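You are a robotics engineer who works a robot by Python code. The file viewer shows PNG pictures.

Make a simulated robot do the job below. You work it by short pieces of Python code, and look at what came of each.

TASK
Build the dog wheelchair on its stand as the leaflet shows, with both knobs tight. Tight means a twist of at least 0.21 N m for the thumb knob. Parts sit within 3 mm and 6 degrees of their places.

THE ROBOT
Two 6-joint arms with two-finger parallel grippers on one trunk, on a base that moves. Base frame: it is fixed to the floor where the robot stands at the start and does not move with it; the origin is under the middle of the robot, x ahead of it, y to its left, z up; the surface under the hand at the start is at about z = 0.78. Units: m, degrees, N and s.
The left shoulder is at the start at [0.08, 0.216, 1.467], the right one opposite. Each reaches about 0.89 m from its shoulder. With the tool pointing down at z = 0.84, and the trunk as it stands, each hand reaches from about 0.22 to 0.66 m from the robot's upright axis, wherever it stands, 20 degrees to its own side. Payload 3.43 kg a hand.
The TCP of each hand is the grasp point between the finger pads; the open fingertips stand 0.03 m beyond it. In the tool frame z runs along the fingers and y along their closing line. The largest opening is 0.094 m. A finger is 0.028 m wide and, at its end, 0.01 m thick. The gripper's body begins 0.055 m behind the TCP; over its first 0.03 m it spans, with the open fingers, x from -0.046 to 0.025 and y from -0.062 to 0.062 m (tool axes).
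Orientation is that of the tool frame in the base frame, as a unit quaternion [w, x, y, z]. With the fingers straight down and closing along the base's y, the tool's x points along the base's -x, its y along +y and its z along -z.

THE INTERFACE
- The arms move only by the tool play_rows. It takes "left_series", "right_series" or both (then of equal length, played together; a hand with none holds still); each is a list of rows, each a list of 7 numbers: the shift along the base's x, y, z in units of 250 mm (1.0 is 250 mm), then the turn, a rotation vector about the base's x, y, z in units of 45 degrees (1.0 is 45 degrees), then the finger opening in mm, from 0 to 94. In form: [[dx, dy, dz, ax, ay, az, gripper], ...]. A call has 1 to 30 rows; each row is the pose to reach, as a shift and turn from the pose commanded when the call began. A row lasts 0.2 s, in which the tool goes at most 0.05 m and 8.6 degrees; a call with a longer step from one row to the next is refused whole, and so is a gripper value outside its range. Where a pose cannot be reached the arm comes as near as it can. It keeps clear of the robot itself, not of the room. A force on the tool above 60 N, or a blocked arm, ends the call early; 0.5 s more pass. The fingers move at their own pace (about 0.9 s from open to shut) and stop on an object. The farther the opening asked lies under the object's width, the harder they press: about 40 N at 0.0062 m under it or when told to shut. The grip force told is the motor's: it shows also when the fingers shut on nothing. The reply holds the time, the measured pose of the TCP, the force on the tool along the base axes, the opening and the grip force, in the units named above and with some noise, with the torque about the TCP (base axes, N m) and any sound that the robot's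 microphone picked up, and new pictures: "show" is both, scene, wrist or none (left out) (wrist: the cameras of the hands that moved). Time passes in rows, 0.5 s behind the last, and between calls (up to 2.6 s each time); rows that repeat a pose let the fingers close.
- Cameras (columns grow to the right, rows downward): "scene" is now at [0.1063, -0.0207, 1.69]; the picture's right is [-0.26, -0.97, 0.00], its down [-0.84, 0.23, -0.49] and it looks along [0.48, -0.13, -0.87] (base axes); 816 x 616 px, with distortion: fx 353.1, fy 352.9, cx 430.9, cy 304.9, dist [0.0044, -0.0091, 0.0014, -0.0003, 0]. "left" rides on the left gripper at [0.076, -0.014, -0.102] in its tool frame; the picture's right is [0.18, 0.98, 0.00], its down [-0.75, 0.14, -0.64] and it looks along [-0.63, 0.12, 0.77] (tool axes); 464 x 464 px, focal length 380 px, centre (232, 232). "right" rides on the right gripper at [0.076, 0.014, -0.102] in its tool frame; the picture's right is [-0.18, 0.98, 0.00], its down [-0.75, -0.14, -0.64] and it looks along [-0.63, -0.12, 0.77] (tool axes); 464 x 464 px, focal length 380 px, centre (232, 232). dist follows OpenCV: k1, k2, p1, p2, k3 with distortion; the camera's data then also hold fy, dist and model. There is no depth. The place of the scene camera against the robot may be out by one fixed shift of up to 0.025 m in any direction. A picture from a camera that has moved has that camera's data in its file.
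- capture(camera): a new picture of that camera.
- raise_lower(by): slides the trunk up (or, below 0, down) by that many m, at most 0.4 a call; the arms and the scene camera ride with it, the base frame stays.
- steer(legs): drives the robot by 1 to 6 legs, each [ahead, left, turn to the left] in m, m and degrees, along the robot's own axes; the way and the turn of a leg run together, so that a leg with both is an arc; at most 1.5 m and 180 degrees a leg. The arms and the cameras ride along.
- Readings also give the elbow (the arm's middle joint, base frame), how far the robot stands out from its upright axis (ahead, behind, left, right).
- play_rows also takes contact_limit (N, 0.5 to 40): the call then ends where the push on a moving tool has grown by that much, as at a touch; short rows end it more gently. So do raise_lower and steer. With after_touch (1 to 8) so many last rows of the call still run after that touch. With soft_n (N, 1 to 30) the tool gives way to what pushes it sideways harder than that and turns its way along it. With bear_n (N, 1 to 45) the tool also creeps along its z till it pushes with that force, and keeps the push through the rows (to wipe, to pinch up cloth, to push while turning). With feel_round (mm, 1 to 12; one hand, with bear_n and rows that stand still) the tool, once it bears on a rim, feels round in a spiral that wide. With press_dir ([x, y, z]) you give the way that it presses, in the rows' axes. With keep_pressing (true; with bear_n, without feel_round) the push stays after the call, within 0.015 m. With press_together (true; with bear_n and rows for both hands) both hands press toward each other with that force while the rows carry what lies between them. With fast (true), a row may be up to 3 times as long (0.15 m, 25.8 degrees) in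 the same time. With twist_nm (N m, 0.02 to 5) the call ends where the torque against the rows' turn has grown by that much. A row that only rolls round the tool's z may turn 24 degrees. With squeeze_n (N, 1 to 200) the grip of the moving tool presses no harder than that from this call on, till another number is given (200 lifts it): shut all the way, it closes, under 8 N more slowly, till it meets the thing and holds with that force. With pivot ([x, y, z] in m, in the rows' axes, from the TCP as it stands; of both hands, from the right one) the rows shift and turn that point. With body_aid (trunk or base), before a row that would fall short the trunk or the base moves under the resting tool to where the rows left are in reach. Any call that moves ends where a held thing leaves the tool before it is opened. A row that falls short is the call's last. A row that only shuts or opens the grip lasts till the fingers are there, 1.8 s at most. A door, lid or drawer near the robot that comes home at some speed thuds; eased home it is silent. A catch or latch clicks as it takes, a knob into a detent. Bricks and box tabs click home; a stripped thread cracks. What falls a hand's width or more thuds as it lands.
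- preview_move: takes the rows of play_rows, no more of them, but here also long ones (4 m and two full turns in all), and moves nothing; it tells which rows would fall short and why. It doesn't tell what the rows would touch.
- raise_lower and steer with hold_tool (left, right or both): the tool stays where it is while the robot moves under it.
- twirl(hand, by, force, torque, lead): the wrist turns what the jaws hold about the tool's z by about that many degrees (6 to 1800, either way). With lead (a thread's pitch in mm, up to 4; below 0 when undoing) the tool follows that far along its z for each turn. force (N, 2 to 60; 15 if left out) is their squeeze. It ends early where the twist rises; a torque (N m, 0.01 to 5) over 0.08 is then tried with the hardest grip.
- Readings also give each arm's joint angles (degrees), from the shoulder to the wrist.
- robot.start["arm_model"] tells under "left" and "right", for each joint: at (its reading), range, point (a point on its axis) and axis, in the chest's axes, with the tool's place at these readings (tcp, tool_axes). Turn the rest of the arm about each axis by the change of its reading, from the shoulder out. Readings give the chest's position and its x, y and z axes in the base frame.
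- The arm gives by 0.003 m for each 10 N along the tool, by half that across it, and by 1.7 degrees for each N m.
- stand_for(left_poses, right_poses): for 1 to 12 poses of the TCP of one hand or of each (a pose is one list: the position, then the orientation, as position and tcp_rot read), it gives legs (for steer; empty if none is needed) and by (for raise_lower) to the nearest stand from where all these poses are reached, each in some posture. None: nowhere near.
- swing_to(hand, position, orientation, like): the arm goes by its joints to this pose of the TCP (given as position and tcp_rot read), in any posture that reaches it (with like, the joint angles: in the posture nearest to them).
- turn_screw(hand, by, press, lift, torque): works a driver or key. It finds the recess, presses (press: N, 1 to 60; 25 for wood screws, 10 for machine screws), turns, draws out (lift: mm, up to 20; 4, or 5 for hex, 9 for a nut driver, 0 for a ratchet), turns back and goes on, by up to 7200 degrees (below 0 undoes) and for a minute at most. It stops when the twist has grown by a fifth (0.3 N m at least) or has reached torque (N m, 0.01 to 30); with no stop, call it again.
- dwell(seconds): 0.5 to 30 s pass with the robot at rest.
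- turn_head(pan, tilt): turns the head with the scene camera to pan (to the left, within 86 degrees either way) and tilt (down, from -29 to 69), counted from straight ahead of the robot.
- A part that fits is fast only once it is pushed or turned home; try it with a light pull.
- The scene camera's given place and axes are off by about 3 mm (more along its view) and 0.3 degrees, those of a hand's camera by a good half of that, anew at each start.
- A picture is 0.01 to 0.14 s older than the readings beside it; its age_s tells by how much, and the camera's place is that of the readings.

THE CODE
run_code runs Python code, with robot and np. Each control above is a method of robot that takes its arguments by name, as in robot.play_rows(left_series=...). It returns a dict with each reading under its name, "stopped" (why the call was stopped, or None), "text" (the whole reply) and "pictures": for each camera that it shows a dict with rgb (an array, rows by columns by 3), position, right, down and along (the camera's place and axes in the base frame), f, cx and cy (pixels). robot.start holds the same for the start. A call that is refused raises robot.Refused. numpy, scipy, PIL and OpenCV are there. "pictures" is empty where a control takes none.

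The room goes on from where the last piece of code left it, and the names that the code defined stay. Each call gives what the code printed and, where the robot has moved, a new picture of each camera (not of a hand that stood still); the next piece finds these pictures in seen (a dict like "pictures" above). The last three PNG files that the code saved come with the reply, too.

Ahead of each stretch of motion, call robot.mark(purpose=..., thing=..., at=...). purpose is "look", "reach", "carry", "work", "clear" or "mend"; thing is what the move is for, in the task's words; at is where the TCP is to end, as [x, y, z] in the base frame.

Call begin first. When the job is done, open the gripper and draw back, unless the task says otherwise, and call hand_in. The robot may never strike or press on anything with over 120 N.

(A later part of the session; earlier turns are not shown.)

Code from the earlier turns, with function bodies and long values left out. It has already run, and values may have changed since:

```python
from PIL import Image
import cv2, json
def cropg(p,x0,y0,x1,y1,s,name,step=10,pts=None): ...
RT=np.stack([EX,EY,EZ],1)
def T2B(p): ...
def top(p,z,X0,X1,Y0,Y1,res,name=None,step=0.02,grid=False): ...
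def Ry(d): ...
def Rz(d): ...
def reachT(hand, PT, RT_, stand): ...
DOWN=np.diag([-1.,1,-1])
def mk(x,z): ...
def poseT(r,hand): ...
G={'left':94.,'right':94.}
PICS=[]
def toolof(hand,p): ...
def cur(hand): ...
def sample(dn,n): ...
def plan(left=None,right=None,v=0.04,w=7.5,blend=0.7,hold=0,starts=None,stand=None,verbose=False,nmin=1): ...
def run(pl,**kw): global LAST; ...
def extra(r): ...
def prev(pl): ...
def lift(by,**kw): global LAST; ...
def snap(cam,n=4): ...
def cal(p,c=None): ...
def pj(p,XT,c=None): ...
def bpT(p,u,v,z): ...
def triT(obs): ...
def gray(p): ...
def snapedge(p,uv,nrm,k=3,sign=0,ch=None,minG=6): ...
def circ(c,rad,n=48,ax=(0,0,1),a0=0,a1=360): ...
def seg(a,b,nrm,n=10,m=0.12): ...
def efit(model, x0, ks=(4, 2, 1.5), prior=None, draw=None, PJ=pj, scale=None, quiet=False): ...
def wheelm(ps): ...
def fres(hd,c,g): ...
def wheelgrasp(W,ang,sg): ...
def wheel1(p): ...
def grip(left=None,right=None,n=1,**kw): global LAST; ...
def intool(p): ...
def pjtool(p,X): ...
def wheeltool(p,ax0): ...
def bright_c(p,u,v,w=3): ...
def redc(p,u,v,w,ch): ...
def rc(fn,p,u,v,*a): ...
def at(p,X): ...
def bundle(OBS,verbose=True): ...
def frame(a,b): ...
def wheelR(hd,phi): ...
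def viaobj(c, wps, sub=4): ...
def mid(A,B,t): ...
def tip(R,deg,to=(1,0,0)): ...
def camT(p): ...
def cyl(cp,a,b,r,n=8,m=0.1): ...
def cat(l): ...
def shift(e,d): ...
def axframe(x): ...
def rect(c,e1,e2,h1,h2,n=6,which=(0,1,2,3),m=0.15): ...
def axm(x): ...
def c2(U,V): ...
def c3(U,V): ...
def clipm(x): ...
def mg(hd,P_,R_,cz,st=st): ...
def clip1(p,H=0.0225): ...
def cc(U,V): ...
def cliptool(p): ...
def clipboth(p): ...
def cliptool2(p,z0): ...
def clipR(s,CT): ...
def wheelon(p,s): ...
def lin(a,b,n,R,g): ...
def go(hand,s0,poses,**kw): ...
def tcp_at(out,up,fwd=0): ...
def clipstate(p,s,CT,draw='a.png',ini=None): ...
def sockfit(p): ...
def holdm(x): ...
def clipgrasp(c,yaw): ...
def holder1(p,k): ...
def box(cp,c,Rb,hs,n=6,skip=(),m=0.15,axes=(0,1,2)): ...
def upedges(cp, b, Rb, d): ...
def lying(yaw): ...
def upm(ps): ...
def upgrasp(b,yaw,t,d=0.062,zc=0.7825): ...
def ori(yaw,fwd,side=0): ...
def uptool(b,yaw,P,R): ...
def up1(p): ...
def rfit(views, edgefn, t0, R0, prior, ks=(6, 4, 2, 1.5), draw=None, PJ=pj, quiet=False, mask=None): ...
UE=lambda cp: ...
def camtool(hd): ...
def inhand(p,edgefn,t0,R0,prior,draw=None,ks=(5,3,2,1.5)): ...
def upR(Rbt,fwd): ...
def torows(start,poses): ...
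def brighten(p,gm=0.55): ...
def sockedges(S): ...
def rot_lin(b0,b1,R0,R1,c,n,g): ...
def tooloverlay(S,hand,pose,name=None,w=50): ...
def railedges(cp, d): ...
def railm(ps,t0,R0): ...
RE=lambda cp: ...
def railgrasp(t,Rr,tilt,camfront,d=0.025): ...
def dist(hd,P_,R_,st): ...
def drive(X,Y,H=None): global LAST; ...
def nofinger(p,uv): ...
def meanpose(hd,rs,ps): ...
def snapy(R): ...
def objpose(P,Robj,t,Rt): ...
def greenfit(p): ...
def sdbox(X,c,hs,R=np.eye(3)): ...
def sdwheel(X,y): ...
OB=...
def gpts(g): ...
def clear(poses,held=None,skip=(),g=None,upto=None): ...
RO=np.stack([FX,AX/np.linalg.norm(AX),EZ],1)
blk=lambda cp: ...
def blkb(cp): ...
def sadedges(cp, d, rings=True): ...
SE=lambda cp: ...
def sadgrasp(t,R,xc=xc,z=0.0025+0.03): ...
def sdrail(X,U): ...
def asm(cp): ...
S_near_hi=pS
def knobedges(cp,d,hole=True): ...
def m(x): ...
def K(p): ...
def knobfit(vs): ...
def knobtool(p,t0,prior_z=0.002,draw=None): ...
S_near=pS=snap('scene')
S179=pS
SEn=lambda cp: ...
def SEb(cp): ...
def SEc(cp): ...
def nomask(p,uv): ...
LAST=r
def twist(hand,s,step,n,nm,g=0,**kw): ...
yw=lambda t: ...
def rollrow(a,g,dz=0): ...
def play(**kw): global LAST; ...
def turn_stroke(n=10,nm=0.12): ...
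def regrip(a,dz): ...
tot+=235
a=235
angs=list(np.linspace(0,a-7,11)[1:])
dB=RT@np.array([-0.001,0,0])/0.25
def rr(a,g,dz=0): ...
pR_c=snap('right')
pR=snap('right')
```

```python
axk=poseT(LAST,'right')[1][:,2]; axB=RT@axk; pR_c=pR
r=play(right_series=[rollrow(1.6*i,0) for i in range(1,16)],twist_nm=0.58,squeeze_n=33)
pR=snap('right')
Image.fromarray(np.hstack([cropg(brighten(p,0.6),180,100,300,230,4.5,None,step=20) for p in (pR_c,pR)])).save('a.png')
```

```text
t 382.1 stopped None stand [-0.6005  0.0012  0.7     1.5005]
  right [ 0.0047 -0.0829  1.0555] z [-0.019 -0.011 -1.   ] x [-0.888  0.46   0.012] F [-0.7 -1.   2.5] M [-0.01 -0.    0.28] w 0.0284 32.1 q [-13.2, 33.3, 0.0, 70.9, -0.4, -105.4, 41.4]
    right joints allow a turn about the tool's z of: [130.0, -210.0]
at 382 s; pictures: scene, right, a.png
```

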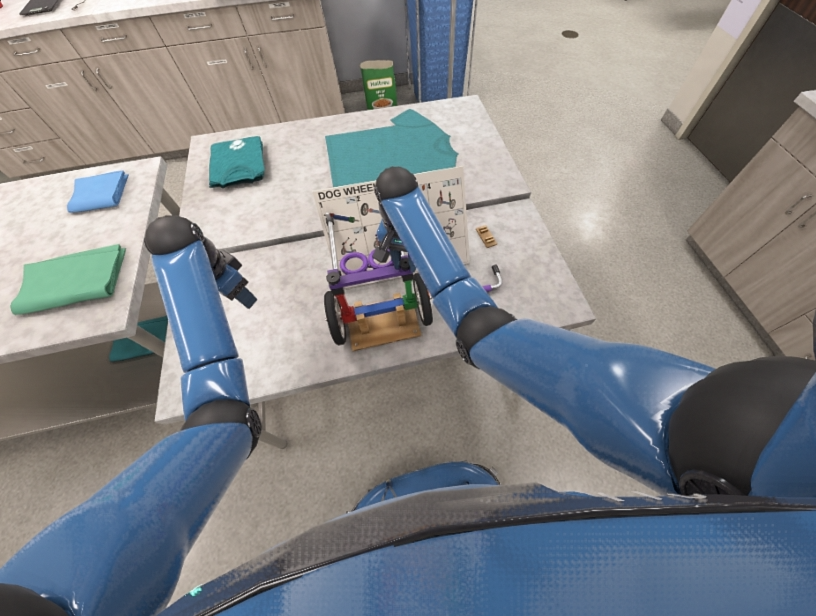

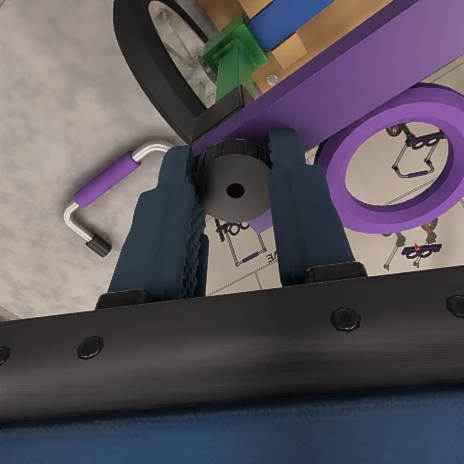

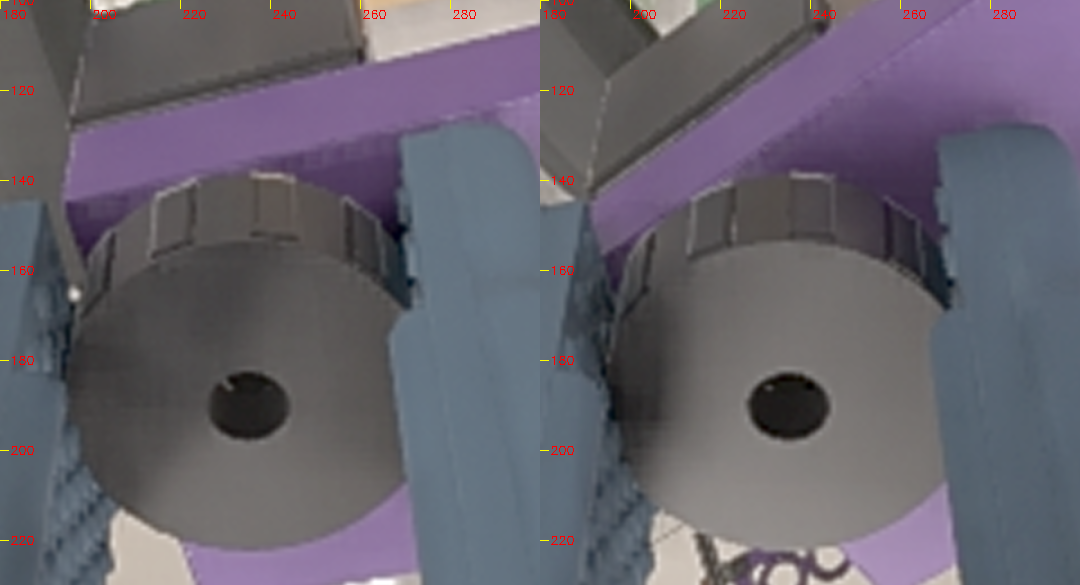

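```python
c=np.array([0.055,-0.295,0.79]); cand=[]
for i,p in enumerate(PICS):
    d=c-camT(p)
    if d@(RT.T@np.array(p['along']))<0.05 or p['cam']=='scene': continue
    uv=pj(p,np.array([[0.026,-0.295,0.8],[0.085,-0.21,0.8],[0.085,-0.381,0.8]]))
    ok=[(0<u<464 and 0<v<464 and bool(nofinger(p,np.array([[u,v]]))[0])) for u,v in uv]
    if sum(ok)>=1: cand.append(i); print(i,p['cam'],p.get('t'),ok,round(np.linalg.norm(d),2),camT(p).round(2))
ims=[top(cal(p),0.791,-0.0,0.125,-0.41,-0.18,0.0003) for p in (S_near,S_near_hi,pR_c,pR)]
Image.fromarray(np.vstack([np.hstack(ims[:2]),np.hstack(ims[2:])])).save('a.png')
```

```text
4 right None [True, True, True] 0.4 [-0.16 -0.44  1.1 ]
5 right None [False, np.False_, True] 0.38 [-0.13 -0.39  1.1 ]
25 left 19.2 [True, True, True] 0.62 [0.02 0.29 0.98]
28 left 22.9 [True, True, True] 0.57 [0.02 0.24 0.98]
46 right 53.7 [False, True, False] 0.61 [0.02 0.28 0.99]
48 right 57.2 [False, True, False] 0.59 [0.02 0.27 0.98]
52 right 67.0 [np.False_, np.False_, True] 0.32 [-0.07 -0.52  0.97]
61 right 87.1 [np.False_, True, np.False_] 0.48 [ 0.27 -0.5   1.16]
71 right 102.1 [True, False, True] 0.35 [ 0.08 -0.47  1.1 ]
81 right 123.7 [True, False, np.False_] 0.44 [ 0.09 -0.47  1.19]
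93 right 146.8 [True, False, np.False_] 0.22 [-0.06 -0.38  0.96]
95 right 150.2 [True, False, np.False_] 0.19 [-0.06 -0.39  0.91]
96 right 156.2 [True, False, False] 0.57 [0.04 0.11 1.18]
98 right 156.2 [True, False, False] 0.57 [0.04 0.11 1.18]
118 left 285.4 [False, True, False] 0.58 [-0.05  0.13  1.16]
120 left 285.4 [False, True, False] 0.58 [-0.05  0.13  1.16]
121 left 287.0 [False, True, False] 0.58 [-0.05  0.14  1.17]
123 left 289.2 [False, True, False] 0.58 [-0.05  0.14  1.16]
125 left 290.8 [False, True, False] 0.58 [-0.05  0.14  1.16]
127 left 292.1 [False, True, False] 0.58 [-0.06  0.14  1.16]
129 left 301.0 [False, True, False] 0.59 [-0.05  0.15  1.16]
132 left 309.9 [False, True, False] 0.59 [0.   0.17 1.16]
134 left 312.0 [False, True, False] 0.6 [0.   0.16 1.17]
136 left 314.4 [False, True, False] 0.59 [-0.    0.17  1.16]
143 right 328.8 [True, True, np.False_] 0.45 [ 0.08 -0.05  1.16]
144 right 358.1 [True, True, np.False_] 0.44 [ 0.08 -0.05  1.16]
145 right 365.7 [True, np.False_, np.False_] 0.44 [ 0.08 -0.05  1.16]
147 right 378.5 [True, True, np.False_] 0.45 [-0.07 -0.06  1.16]
148 right 382.1 [True, False, True] 0.47 [-0.05 -0.04  1.16]
at 382 s; pictures: a.png
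```

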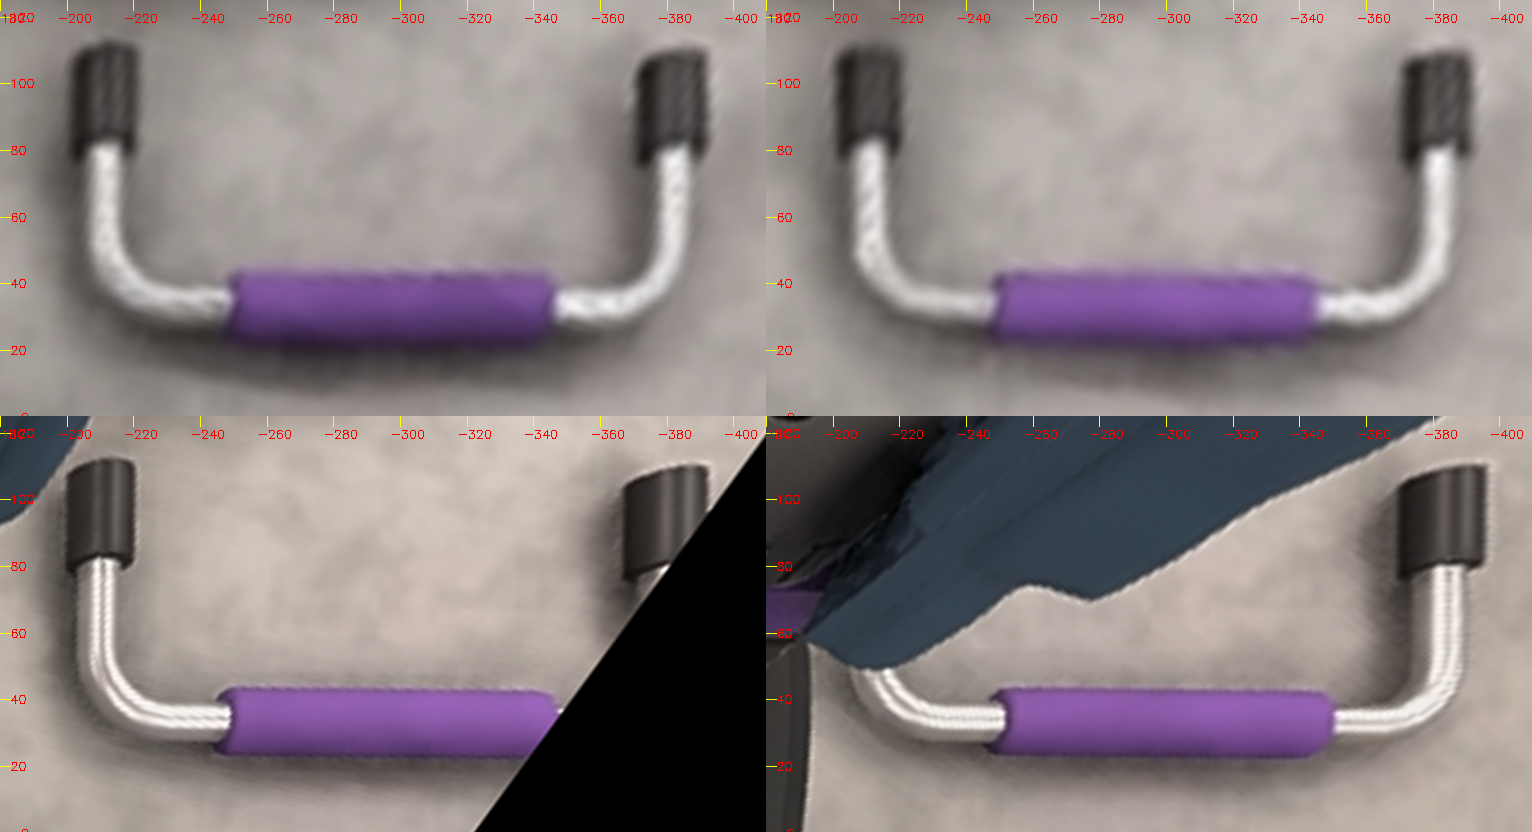

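```python
def yokeedges(cp,d):
    # frame: origin at the grip's centre, x toward the sockets, y along the grip
    rg,lg,ys,x0,x1,rs,rt=d; I=np.eye(3); L=cyl(cp,[0,-lg,0],[0,lg,0],rg,16,0.06)
    def arc(c,ax,r,sgn,n=6,half=50):
        v=cp-np.array(c); ax=np.array(ax,float); v=v-ax*(v@ax); v/=np.linalg.norm(v); w=np.cross(ax,v); t=np.radians(np.linspace(-half,half,n))
        dd=np.outer(np.cos(t),v)+np.outer(np.sin(t),w); return np.array(c)+r*dd,np.tile(ax*sgn,(n,1)),np.cross(ax,dd)
    for s in (1,-1):
        L+=cyl(cp,[x0,s*ys,0],[x1,s*ys,0],rs,8,0.15)
        L+=[arc([x1,s*ys,0],I[0],rs,1),arc([x0,s*ys,0],I[0],rs,-1),arc([0,s*lg,0],I[1],rg,s)]
    return cat(L)
YD=np.array([0.0098,0.048,0.085,0.046,0.076,0.0095,0.005])
def yokefit(vs,t0,y0):
    t0=np.array(t0)
    def m(x):
        out=[]
        for i,p in enumerate(vs):
            R=Rz(y0+np.degrees(x[3])*10); t=t0+x[:3]+(x[11+3*i:14+3*i] if p['cam']!='scene' else 0)
            cp=Rz(y0).T@(camT(p)-t0); e=yokeedges(cp,YD+x[4:11]); k=np.ones(len(e[0]),bool)
            if p['cam']!='scene': k=nofinger(p,pj(p,yokeedges(cp,YD)[0]@Rz(y0).T+t0))
            out.append((p,(e[0][k]@R.T+t,e[1][k]@R.T,e[2][k]@R.T),0,None))
        return out
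    x=efit(m,np.zeros(11+3*len(vs)),ks=(4,3,2,1.5,1.2),prior=[0.003,0.003,0.001,0.002]+[0.002]*7+[0.001]*(3*len(vs)),scale=0.001,draw='a.png')
    print((x[11:].reshape(-1,3)*1000).round(1)); return t0+x[:3],y0+np.degrees(x[3])*10,YD+x[4:11]
Yt,Yy,YD2=yokefit([PICS[4],PICS[71],PICS[144],PICS[147],PICS[148],S_near],[0.033,-0.296,0.79],-0.4); print(Yt,Yy,YD2)
```

```text
fit n 376 median|res| 0.11
[[ -0.6   0.7  -0.1]
 [  1.8 -13.6  19.5]
 [  0.8  13.1  21.1]
 [  0.4   0.7  -0.8]
 [ -0.1  -0.    1.8]
 [  0.    0.    0. ]]
[ 0.0338 -0.2957  0.7898] -0.7478860562376862 [0.0093 0.0492 0.0852 0.0435 0.0734 0.0097 0.005 ]
at 382 s; pictures: a.png
```

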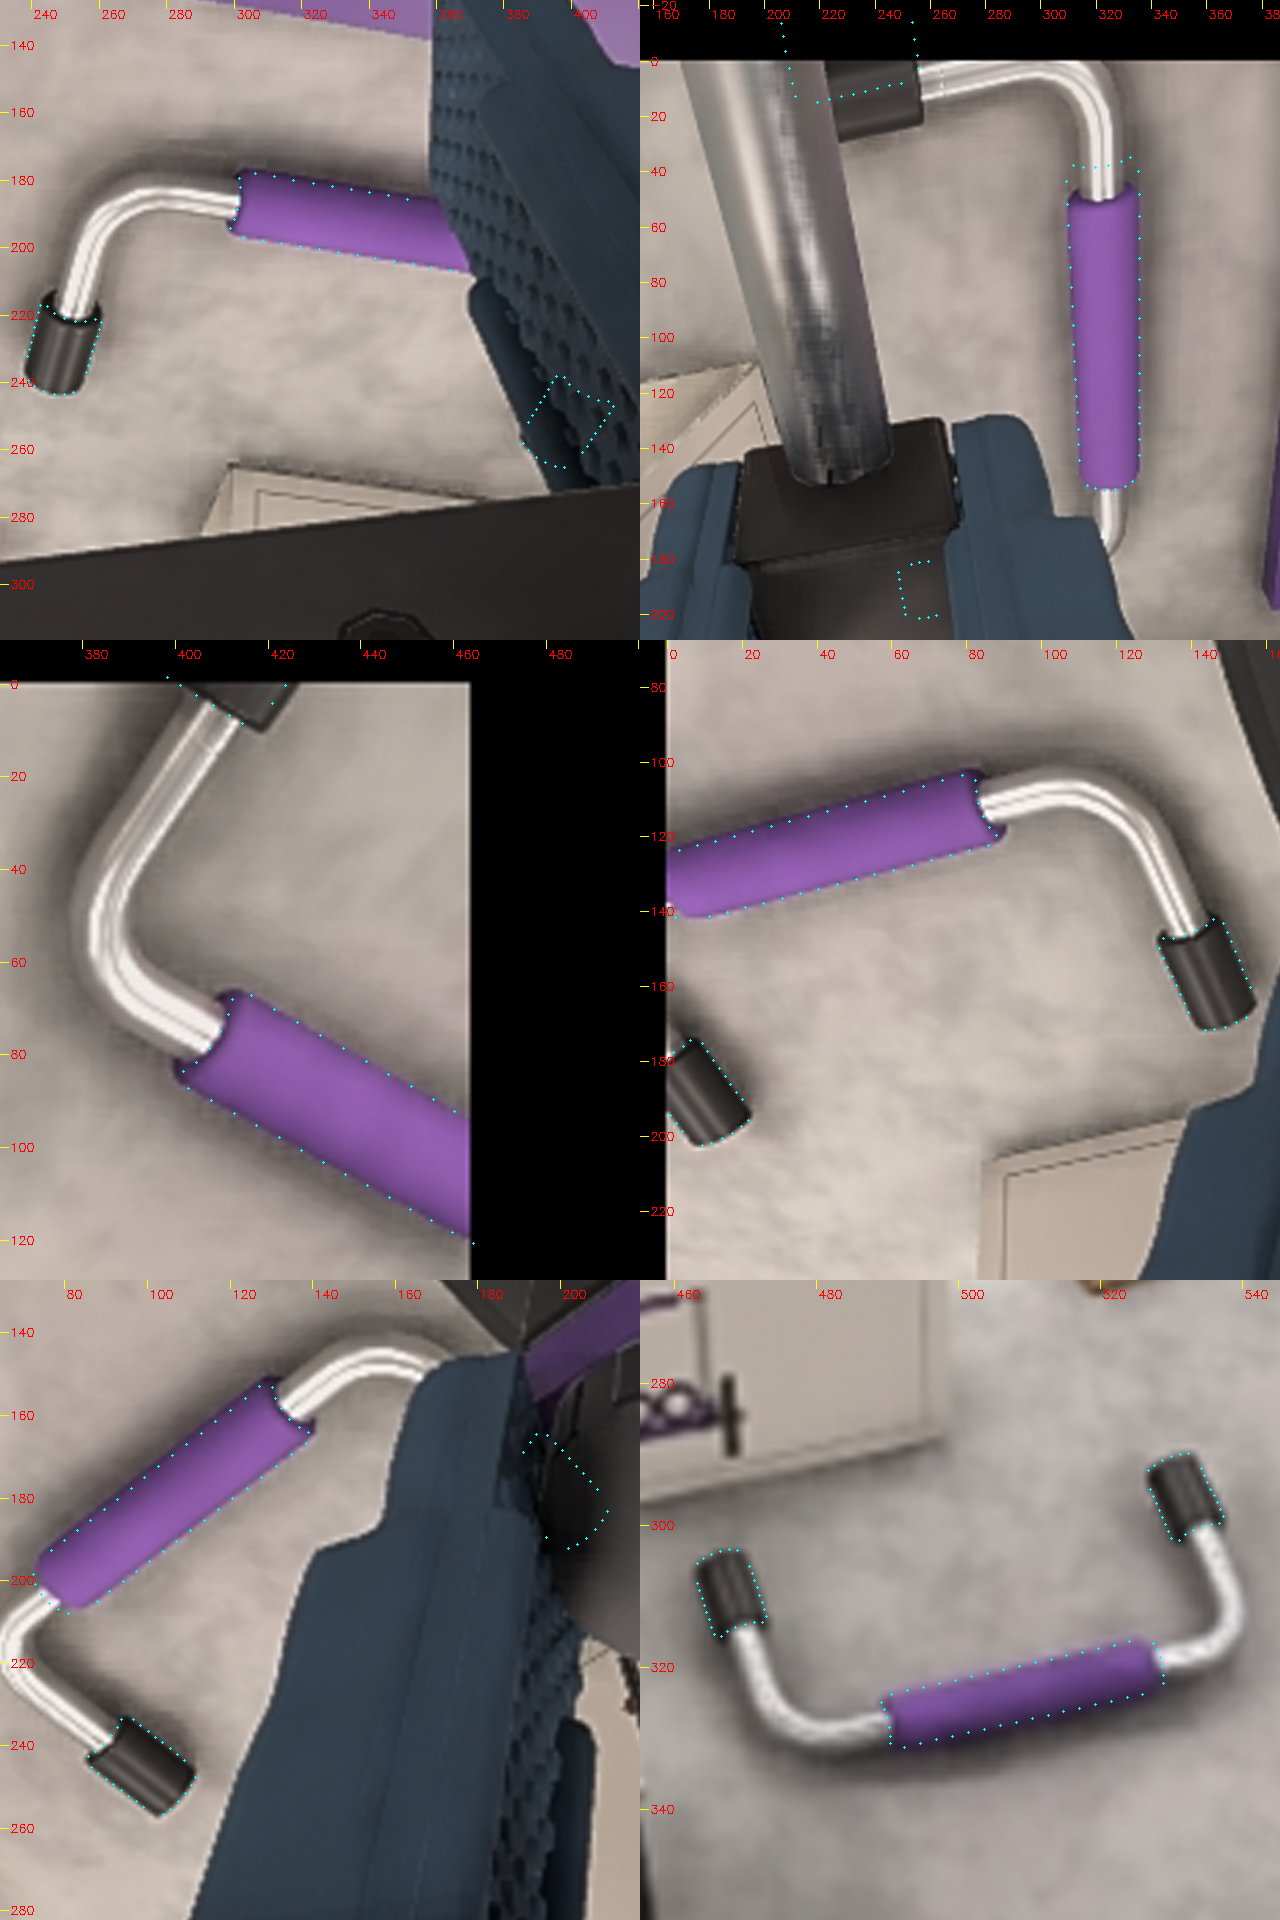

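```python
YD=YD2
Yt,Yy,YD=yokefit([PICS[147],S_near,S_near_hi,S179],Yt,Yy); print(Yt,Yy,YD)
S318=[p for p in PICS if p['cam']=='scene' and abs(p.get('t',0)-318.1)<0.3][-1]
def yokegrasp(t,yaw,th,cam,sh,d=0.0045):
    # cam=+1: camera toward +Y of the lying yoke ; sh: hand moved away from the camera's side
    Ro=Rz(yaw); R=Ro@Ry(-th)@Rz(-90*cam)@DOWN
    return np.array(t)-R[:,2]*(0.03-d)-R[:,0]*sh,R,Ro
def yokeput(lean=1.0,flip=True): return RO@Ry(lean)@mk([0,0,-1],[-1,0,0]) if flip else None
Rob=yokeput(); print(Rob.round(2))
PG=np.array([0.236,0.0,1.069])
for cam in (1,-1):
    P_,R_,Ro=yokegrasp(Yt,Yy,12,cam,0.018); ty=R_.T@(Yt-P_); Rty=R_.T@Ro
    Pp,Rp=objpose(PG,Rob,ty,Rty); print('cam',cam,'pick',P_,R_[:,0].round(2),R_[:,2].round(2),'put',Pp,Rp[:,0].round(2),Rp[:,2].round(2))
    for cz in (1.5,1.46,1.42,1.38):
        st_=(-0.6005,0.0012,0.7,cz)
        print('  ',cz,dist('right',P_,R_,st_),reachT('right',P_,R_,st_)[:1],dist('right',Pp,Rp,st_),reachT('right',Pp,Rp,st_))
```

```text
fit n 371 median|res| 0.11
[[ 1.5  0.3 -2.5]
 [ 0.   0.   0. ]
 [ 0.   0.   0. ]
 [ 0.   0.   0. ]]
[ 0.0342 -0.2944  0.7931] -0.7106164280584257 [0.0075 0.0482 0.0848 0.0408 0.0711 0.0097 0.005 ]
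[[-0.02 -0.01 -1.  ]
 [ 0.   -1.    0.01]
 [-1.    0.    0.02]]
cam 1 pick [ 0.0287 -0.3124  0.8181] [ 0.01  1.   -0.  ] [ 0.21 -0.   -0.98] put [0.2113 0.0182 1.0747] [-0.01 -1.    0.  ] [ 0.97 -0.01 -0.22]
   1.5 0.704 [] 0.692 []
   1.46 0.677 [(np.float64(26.3), array([ 12.,  36.,   0.,  28.,   3., -53.,  78.]))] 0.671 [(np.float64(33.0), array([-23.,  43.,   0.,  35., -84., -24.,  -0.])), (np.float64(-7.6), array([-23.,  43.,   0.,  35.,  96.,  24., 180.]))]
   1.42 0.652 [(np.float64(45.7), array([ 12.,  30.,   0.,  48.,   2., -66.,  79.]))] 0.652 [(np.float64(46.0), array([-23.,  40.,   0.,  48., -64., -26., -23.])), (np.float64(15.2), array([-23.,  40.,   0.,  48., 116.,  26., 157.]))]
   1.38 0.628 [(np.float64(40.3), array([ 12.,  27.,   0.,  59.,   2., -75.,  79.]))] 0.634 [(np.float64(54.6), array([-23.,  39.,   0.,  57., -51., -31., -37.])), (np.float64(29.1), array([-23.,  39.,   0.,  57., 129.,  31., 143.]))]
cam -1 pick [ 0.0291 -0.2764  0.8181] [-0.01 -1.   -0.  ] [ 0.21 -0.   -0.98] put [ 0.211  -0.0178  1.0747] [0.01 1.   0.  ] [ 0.97 -0.01 -0.22]
   1.5 0.7 [] 0.68 [(np.float64(16.8), array([ -20.,   45.,    0.,   24., -109.,  -21., -155.])), (np.float64(22.2), array([-20.,  45.,   0.,  24.,  71.,  21.,  25.]))]
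   1.46 0.674 [(np.float64(30.6), array([  8.,  34.,   0.,  33.,   2., -54., -97.]))] 0.659 [(np.float64(4.4), array([-20.,  39.,   0.,  44., -74., -21., 168.])), (np.float64(41.6), array([-20.,  39.,   0.,  44., 106.,  21., -12.]))]
   1.42 0.648 [(np.float64(47.9), array([  8.,  28.,   0.,  50.,   1., -66., -97.]))] 0.639 [(np.float64(24.6), array([-20.,  37.,   0.,  54., -55., -25., 147.])), (np.float64(39.1), array([-20.,  37.,   0.,  54., 125.,  25., -33.]))]
   1.38 0.624 [(np.float64(39.8), array([  8.,  26.,   0.,  61.,   1., -75., -97.]))] 0.622 [(np.float64(36.9), array([-20.,  36.,   0.,  62., -44., -30., 135.])), (np.float64(28.2), array([-20.,  36.,   0.,  62., 136.,  30., -45.]))]
at 382 s; pictures: a.png
```

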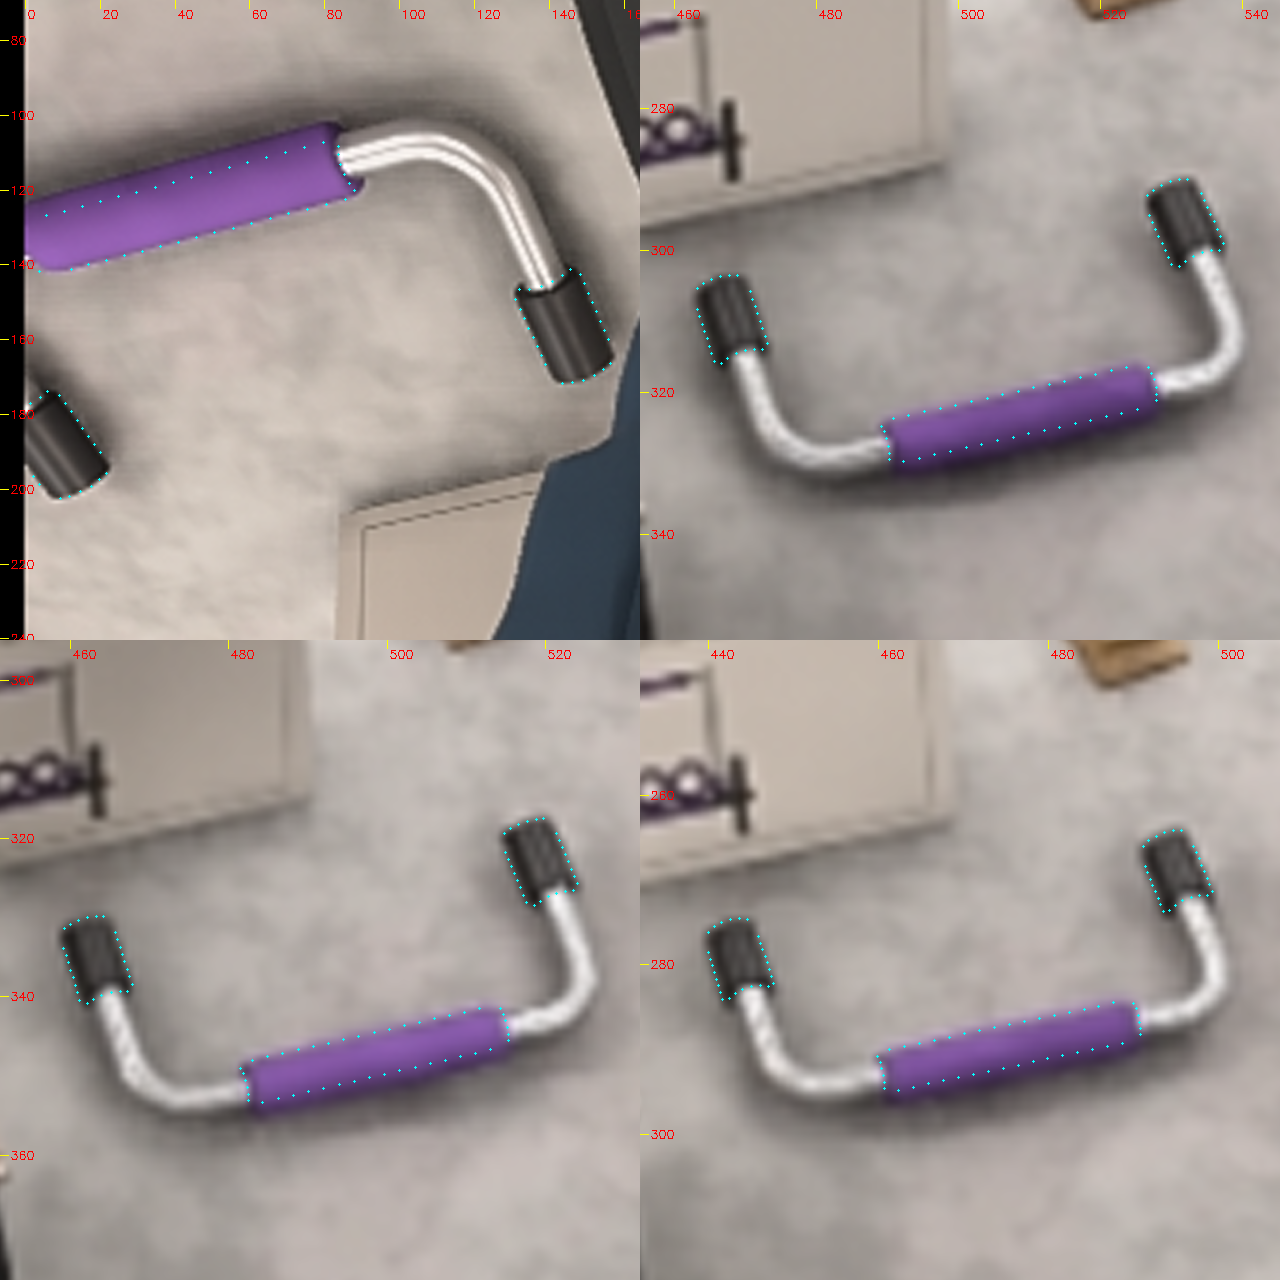

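```python
YD=np.array([0.0098,0.0492,0.0851,0.044,0.074,0.0097,0.005]); Yt=np.array([0.0335,-0.2957,0.7898]); Yy=-0.73
pYg,RYg,RYo=yokegrasp(Yt,Yy,12,1,0.018); ty=RYg.T@(Yt-pYg); Rty=RYg.T@RYo; print(pYg,ty,Rty.round(3))
OB['Rknob']=lambda X:sdbox(X,[0.005,-0.0835,1.033],[0.016,0.016,0.009])
s=meanpose('right',[LAST],[pR]); P_=s[0]; G['right']=44
hov=pYg-RYg[:,2]*0.055+[0,0,0.09]
pl=plan(right=[(P_+[0.002,0,0.028],s[1],44,0.02),(P_+[0.008,-0.045,0.034],mid(s[1],RYg,0.12),44,0.03),(np.array([0.02,-0.22,1.05]),mid(s[1],RYg,0.6),34),(hov,RYg,27)],starts={'right':s}); prev(pl); clear(pl['right'][1][2:])
G['right']=0
for a in pl['right'][1]: print(a[0])
```

```text
[ 0.028  -0.3136  0.8147] [ 0.018  -0.      0.0255] [[-0.     1.    -0.   ]
 [ 0.978  0.     0.208]
 [ 0.208 -0.    -0.978]]
 check right rows 13 min margin 4.8 max step 5.4 elbow z 1.19 unreach [] end q [ 12.  24.   0.  67.   2. -80.  79.]
every row is in reach
 clearance {('hand', 'greenstud'): (0.0195, 0), ('hand', 'Rknob'): (0.0137, 0)}
[ 0.0056 -0.0838  1.0626]
[ 0.0072 -0.0883  1.0769]
[ 0.0098 -0.1042  1.0858]
[ 0.0126 -0.1273  1.0868]
[ 0.0147 -0.1492  1.081 ]
[ 0.0162 -0.1697  1.0724]
[ 0.0177 -0.19    1.0632]
[ 0.019  -0.2108  1.0524]
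[ 0.0192 -0.2334  1.0357]
[ 0.0186 -0.2577  1.013 ]
[ 0.0177 -0.2825  0.9889]
[ 0.0168 -0.3052  0.9666]
[ 0.0165 -0.3135  0.9585]
at 382 s; pictures: scene
```

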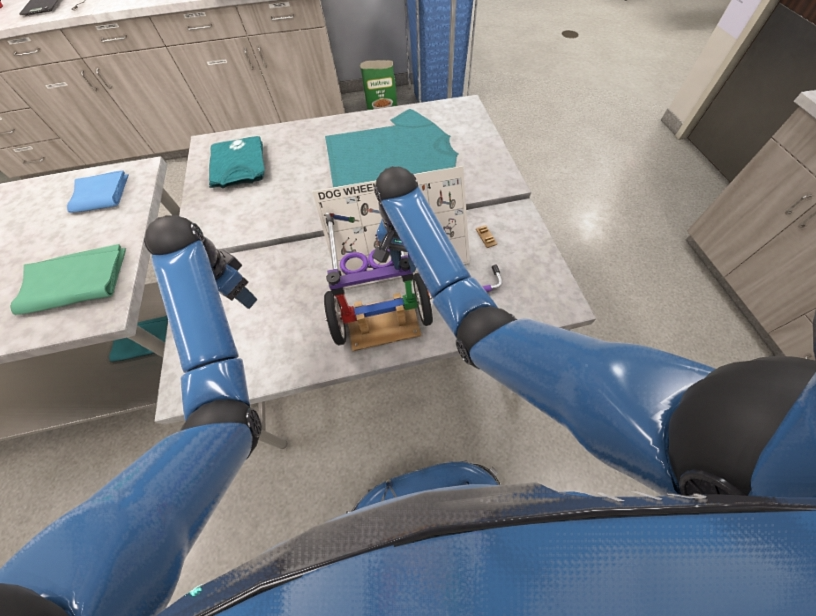

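```python
G['right']=44
pl=plan(right=[(P_+[0.002,0,0.036],s[1],44,0.02),(P_+[0.01,-0.05,0.036],mid(s[1],RYg,0.15),44,0.03),(np.array([0.02,-0.22,1.05]),mid(s[1],RYg,0.6),34),(hov,RYg,27)],starts={'right':s}); prev(pl); clear(pl['right'][1][2:])
G['right']=0; ps=pl['right'][1]
robot.mark(purpose='clear',thing='right thumb knob',at=list(map(float,T2B(ps[3][0]))))
r=go('right',s,[(P_,s[1],44)]+ps[:4],squeeze_n=200)
robot.mark(purpose='reach',thing='yoke',at=list(map(float,T2B(pYg))))
r=go('right',ps[3],ps[4:])
pR_hi=snap('right'); S_hi=snap('scene',8)
r=lift(-0.09)
pR=snap('right',8); pS=snap('scene',8); pL=snap('left')
cropg(pS,300,170,480,340,6,'a.png',step=20)
```

```text
check right rows 13 min margin 4.2 max step 5.5 elbow z 1.19 unreach [] end q [ 12.  24.   0.  67.   2. -80.  79.]
every row is in reach
 clearance {('hand', 'greenstud'): (0.0251, 0), ('hand', 'Rknob'): (0.0175, 0)}
t 384.3 stopped None stand [-0.6005  0.0012  0.7     1.5004]
  right [ 0.0135 -0.1173  1.0896] z [ 0.011  0.007 -1.   ] x [-0.815  0.58  -0.005] F [-0.1 -0.1 -0.3] M [ 0.01 -0.01 -0.01] w 0.0443 0.0 q [-9.2, 33.4, 0.0, 76.9, 0.3, -109.6, 45.5]
right joints allow a turn about the tool's z of: [120.0, -210.0]
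t 386.6 stopped None stand [-0.6005  0.0012  0.7     1.5004]
  right [ 0.0183 -0.3123  0.9556] z [ 0.21  -0.003 -0.978] x [0.026 1.    0.002] F [-0.3 -0.  -0.1] M [-0.02 -0.01  0.03] w 0.0271 0.1 q [11.9, 25.2, 0.0, 65.6, 2.2, -78.8, 80.2]
right joints allow a turn about the tool's z of: [90.0, -250.0]
t 388.2 stopped None stand [-0.6004  0.0012  0.7     1.4089]
  left [0.0007 0.2888 0.9791] z [ 0.137 -0.001 -0.991] x [-0.7    0.707 -0.097] F [ 0.1  0.3 -0.2] M [-0.03  0.01  0.  ] w 0.0459 0.1 q [7.3, 26.6, 0.0, 84.5, 1.1, -103.2, -52.8]
  right [ 0.0182 -0.3114  0.8655] z [ 0.21  -0.003 -0.978] x [0.024 1.    0.002] F [0.5 0.6 0.3] M [-0.01  0.01 -0.01] w 0.0271 0.0 q [11.9, 25.2, 0.0, 65.7, 2.1, -79.0, 80.1]
at 388 s; pictures: scene, right, left, a.png
```

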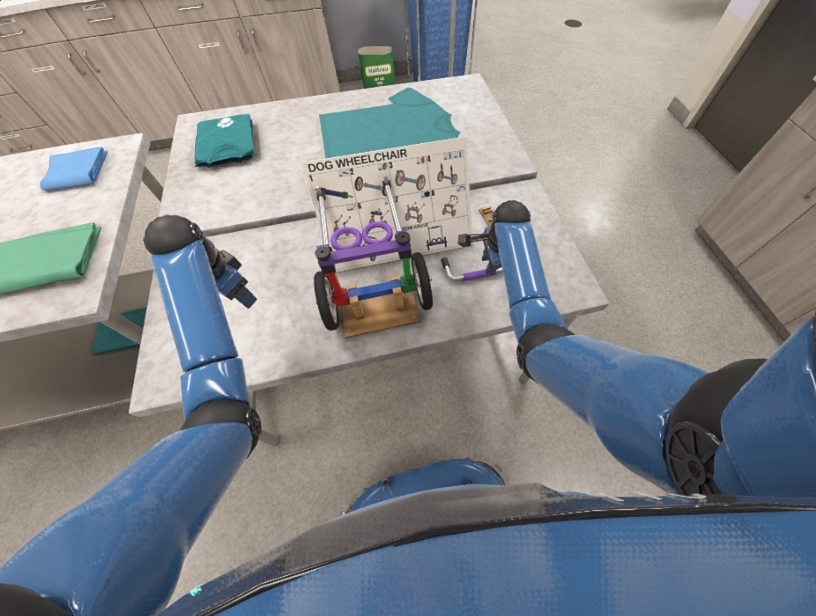

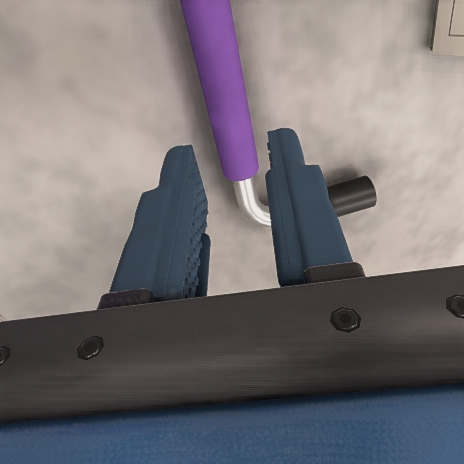

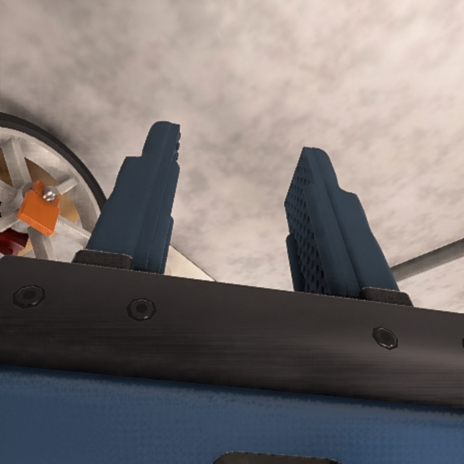

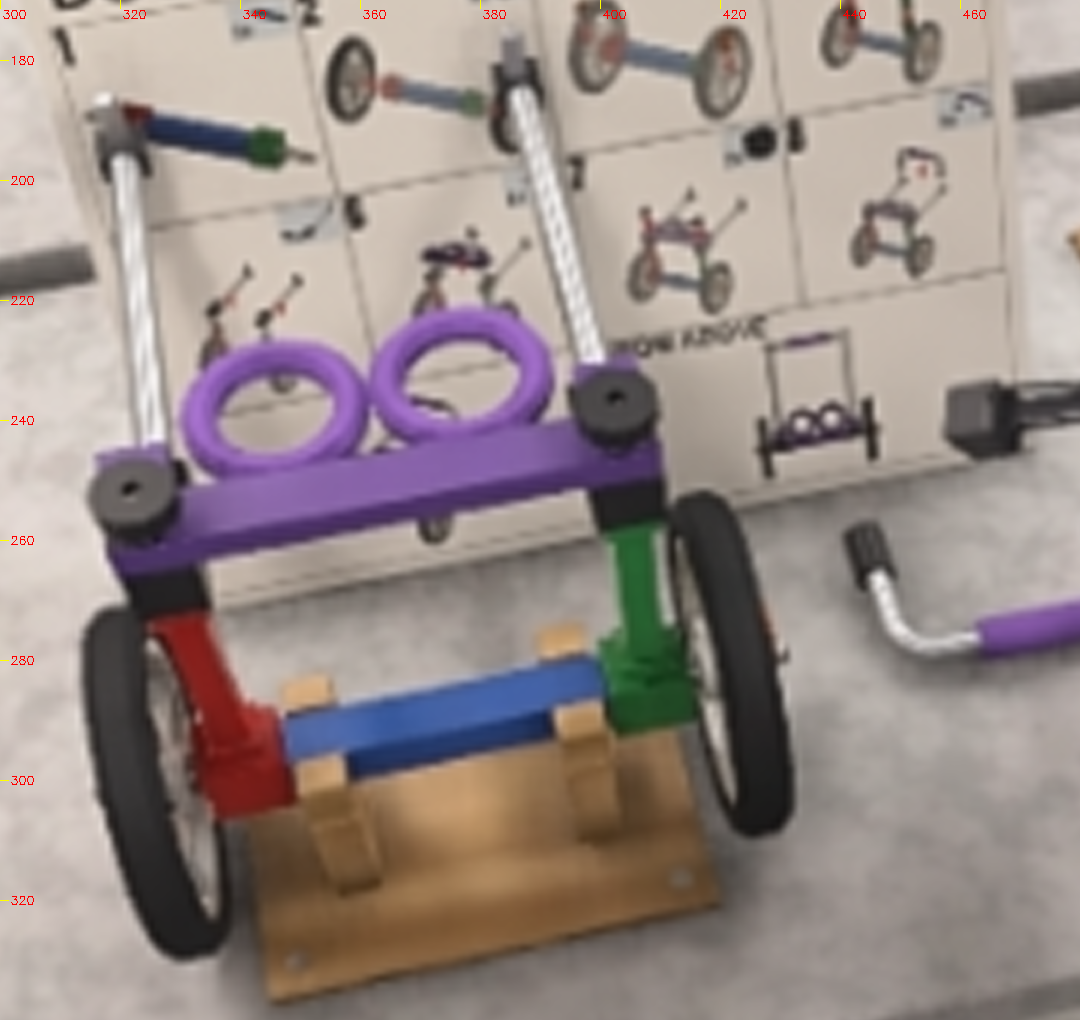

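```python
def ymodel(p,cp,d,R,t,PJ=pj,maskfrom=None):
    e=yokeedges(cp,d); e0=yokeedges(cp,YD); R0_,t0_=maskfrom
    k=nofinger(p,PJ(p,e0[0]@R0_.T+t0_)) if p['cam']!='scene' else np.ones(len(e[0]),bool)
    g=np.abs(e0[0][:,0])<0.02
    return [(p,(e[0][kk]@R.T+t,e[1][kk]@R.T,e[2][kk]@R.T),sg,ch) for kk,sg,ch in ((k&g,-1,[0.5,-1,0.5]),(k&~g,1,None)) if kk.sum()>0]
def yfit2(vs):
    def m(x):
        out=[]
        for i,p in enumerate(vs):
            out+=ymodel(p,Rz(Yy).T@(camT(p)-Yt),YD+x[:7],Rz(Yy+np.degrees(x[10+4*i])*10),Yt+x[7+4*i:10+4*i],maskfrom=(Rz(Yy),Yt))
        return out
    x=efit(m,np.zeros(7+4*len(vs)),ks=(6,4,3,2,1.5),prior=[0.001,0.001,0.0002,0.001,0.001,0.001,0.001]+[0.002,0.002,0.0005,0.001]*len(vs),scale=0.001,draw='a.png'); return x
x=yfit2([pR,pR_hi,PICS[147],S_near]); print((YD+x[:7])*1000); print((x[7:].reshape(-1,4)*[1000,1000,1000,573]).round(2))
q=intool(pR); print(pjtool(q,np.array([[0.074,-0.085,0],[0.044,-0.085,0],[0.074+0.008,-0.085,0],[0.074+0.03,-0.085,0]])@Rty.T+ty))
```

```text
fit n 293 median|res| 0.11
[ 9.7893 46.5713 85.0862 43.7809 73.8731  9.723   5.    ]
[[-2.58  0.99  1.52 -0.  ]
 [-0.53  0.6   1.36  0.16]
 [ 0.04  0.9  -0.36  0.01]
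 [-0.17 -0.17 -0.02  0.08]]
[[399.3027 249.5443]
 [343.2228 265.6873]
 [414.1303 245.2761]
 [454.6338 233.6169]]
at 388 s; pictures: a.png
```

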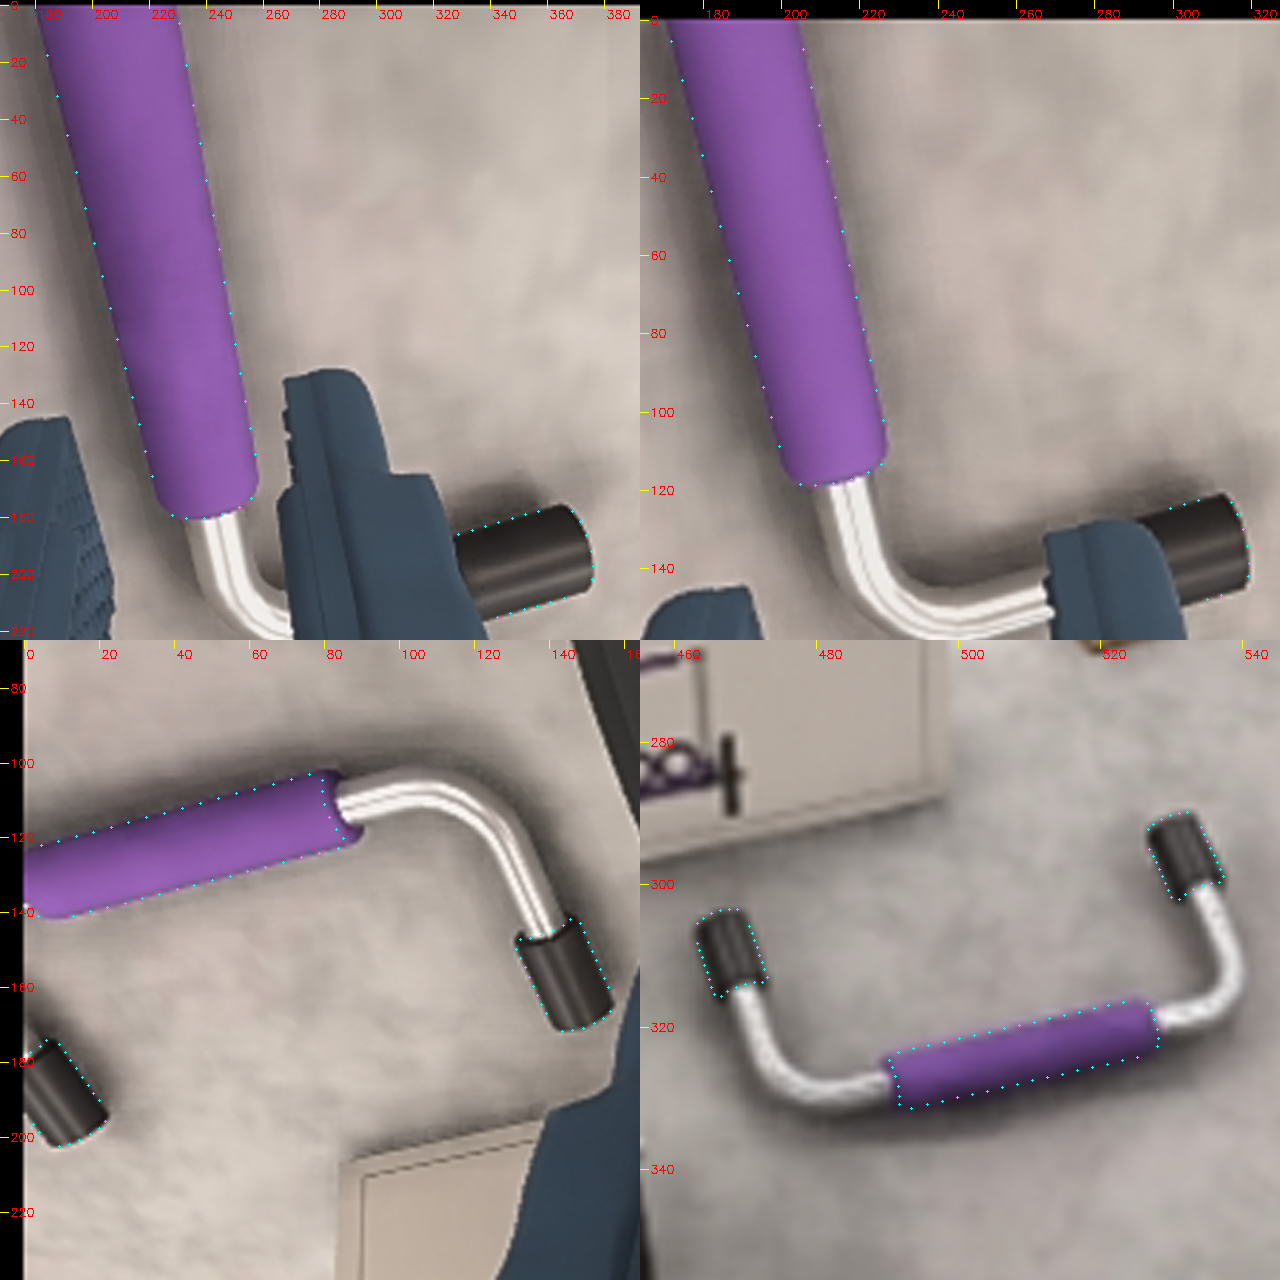

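```python
Y1=Yt+x[7:10]; YD=YD+x[:7]; YD[1]=0.0475
P0,R0=toolof('right',pR); pg,Rg,_=yokegrasp(Y1,Yy,12,1,0.018,d=0.0048); print(P0,pg)
ps=[(P0+(pg-P0)*t,mid(R0,Rg,min(1,2*t)),26.5) for t in (0.2,0.42,0.62,0.78,0.89,0.96,1.0)]
robot.mark(purpose='reach',thing='yoke',at=list(map(float,T2B(pg))))
G['right']=27
r=go('right',(P0,R0),[(a,b,27) for a,b,c in ps],contact_limit=3)
pR=snap('right',8); Pt,Rt_=toolof('right',pR)
def yin(p,t0,R0,prior,draw=None):
    q=intool(p); cp=R0.T@(camtool(p['cam'])-t0)
    def m(x): return ymodel(q,cp,YD,cv2.Rodrigues(np.array(x[3:6],float))[0]@R0,t0+x[:3],PJ=pjtool,maskfrom=(R0,t0))
    x=efit(m,np.zeros(6),ks=(6,4,3,2,1.5),prior=prior,scale=0.001,draw=draw,PJ=pjtool); print('  shift',(x[:3]*1000).round(1),'turn',np.degrees(x[3:]).round(2))
    return t0+x[:3],cv2.Rodrigues(np.array(x[3:6],float))[0]@R0
t_,R_=yin(pR,ty,Rt_.T@Rz(Yy),[0.002]*3+[0.003]*3,'a.png'); print(t_)
```

```text
[ 0.0169 -0.313   0.8668] [ 0.0255 -0.3126  0.816 ]
t 390.9 stopped None stand [-0.6005  0.0012  0.7     1.4089]
  right [ 0.0263 -0.3117  0.8161] z [ 0.209 -0.001 -0.978] x [0.017 1.    0.002] F [-0.2  0.6 -0.3] M [-0.   -0.02 -0.02] w 0.0271 0.1 q [11.7, 29.3, 0.0, 49.7, 2.3, -67.2, 79.4]
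right joints allow a turn about the tool's z of: [90.0, -250.0]
  fit n 49 median|res| 0.25
  shift [0.5 0.3 0.2] turn [-0.94  0.08  0.06]
[0.0185 0.0003 0.0257]
at 391 s; pictures: scene, right, a.png
```

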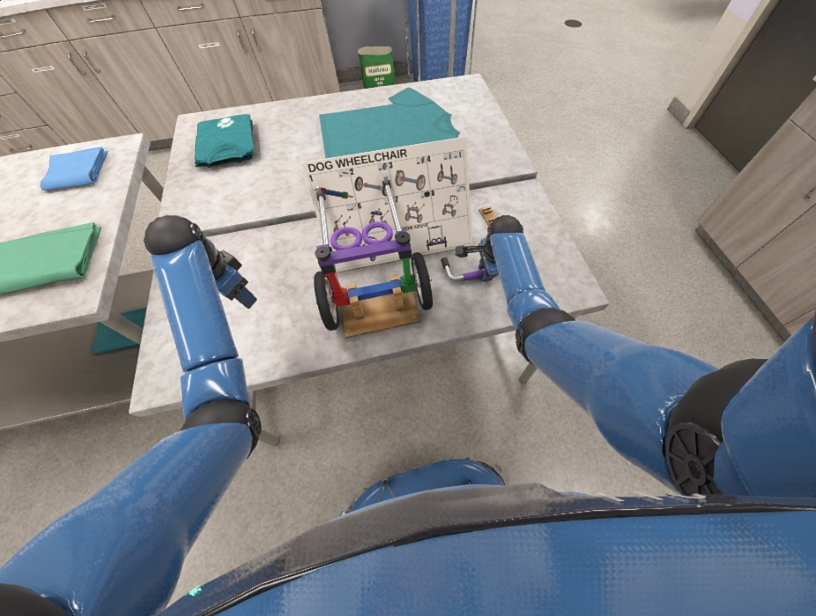

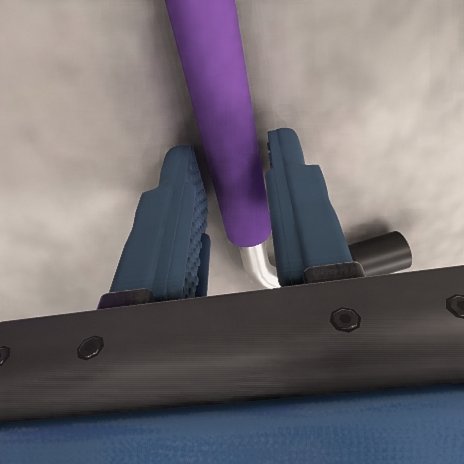

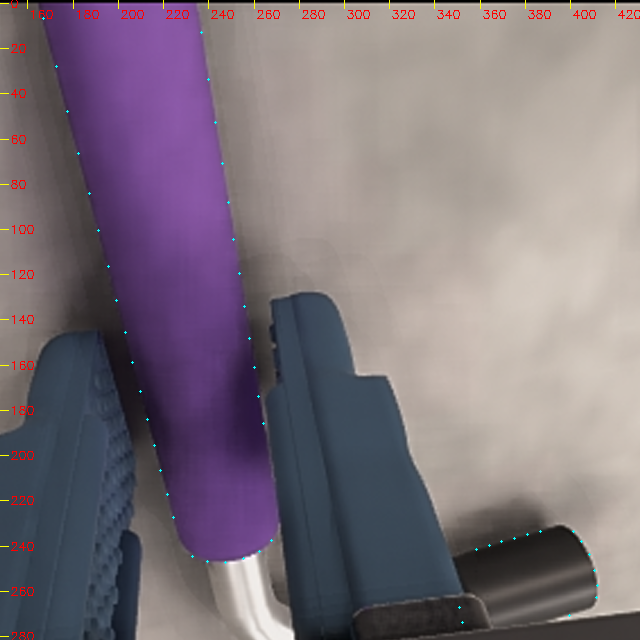

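```python
pR_tab=pR; ty_tab,Rty_tab=t_,Rt_.T@Rz(Yy)
d=list(map(float,RT@(Rt_[:,2]*0.0008)/0.25))
r=play(right_series=[d+[0,0,0,23],d+[0,0,0,0]]); G['right']=0
pR=snap('right',8); Pt,Rt_=toolof('right',pR)
t_,R_=yin(pR,ty_tab,Rt_.T@Rz(Yy),[0.002]*3+[0.003]*3,'a.png'); print(t_)
```

```text
t 392.2 stopped None stand [-0.6005  0.0012  0.7     1.4089]
  right [ 0.0273 -0.312   0.8139] z [ 0.209 -0.001 -0.978] x [0.017 1.    0.002] F [0.2 0.4 0.8] M [ 0.05 -0.04  0.  ] w 0.0186 40.5 q [11.6, 29.7, 0.0, 48.8, 2.3, -66.7, 79.4]
    right joints allow a turn about the tool's z of: [90.0, -250.0]
  fit n 40 median|res| 0.08
  shift [-0.4 -0.4 -2.2] turn [0.12 0.09 0.03]
[ 0.0181 -0.0001  0.0236]
at 392 s; pictures: scene, right, a.png
```

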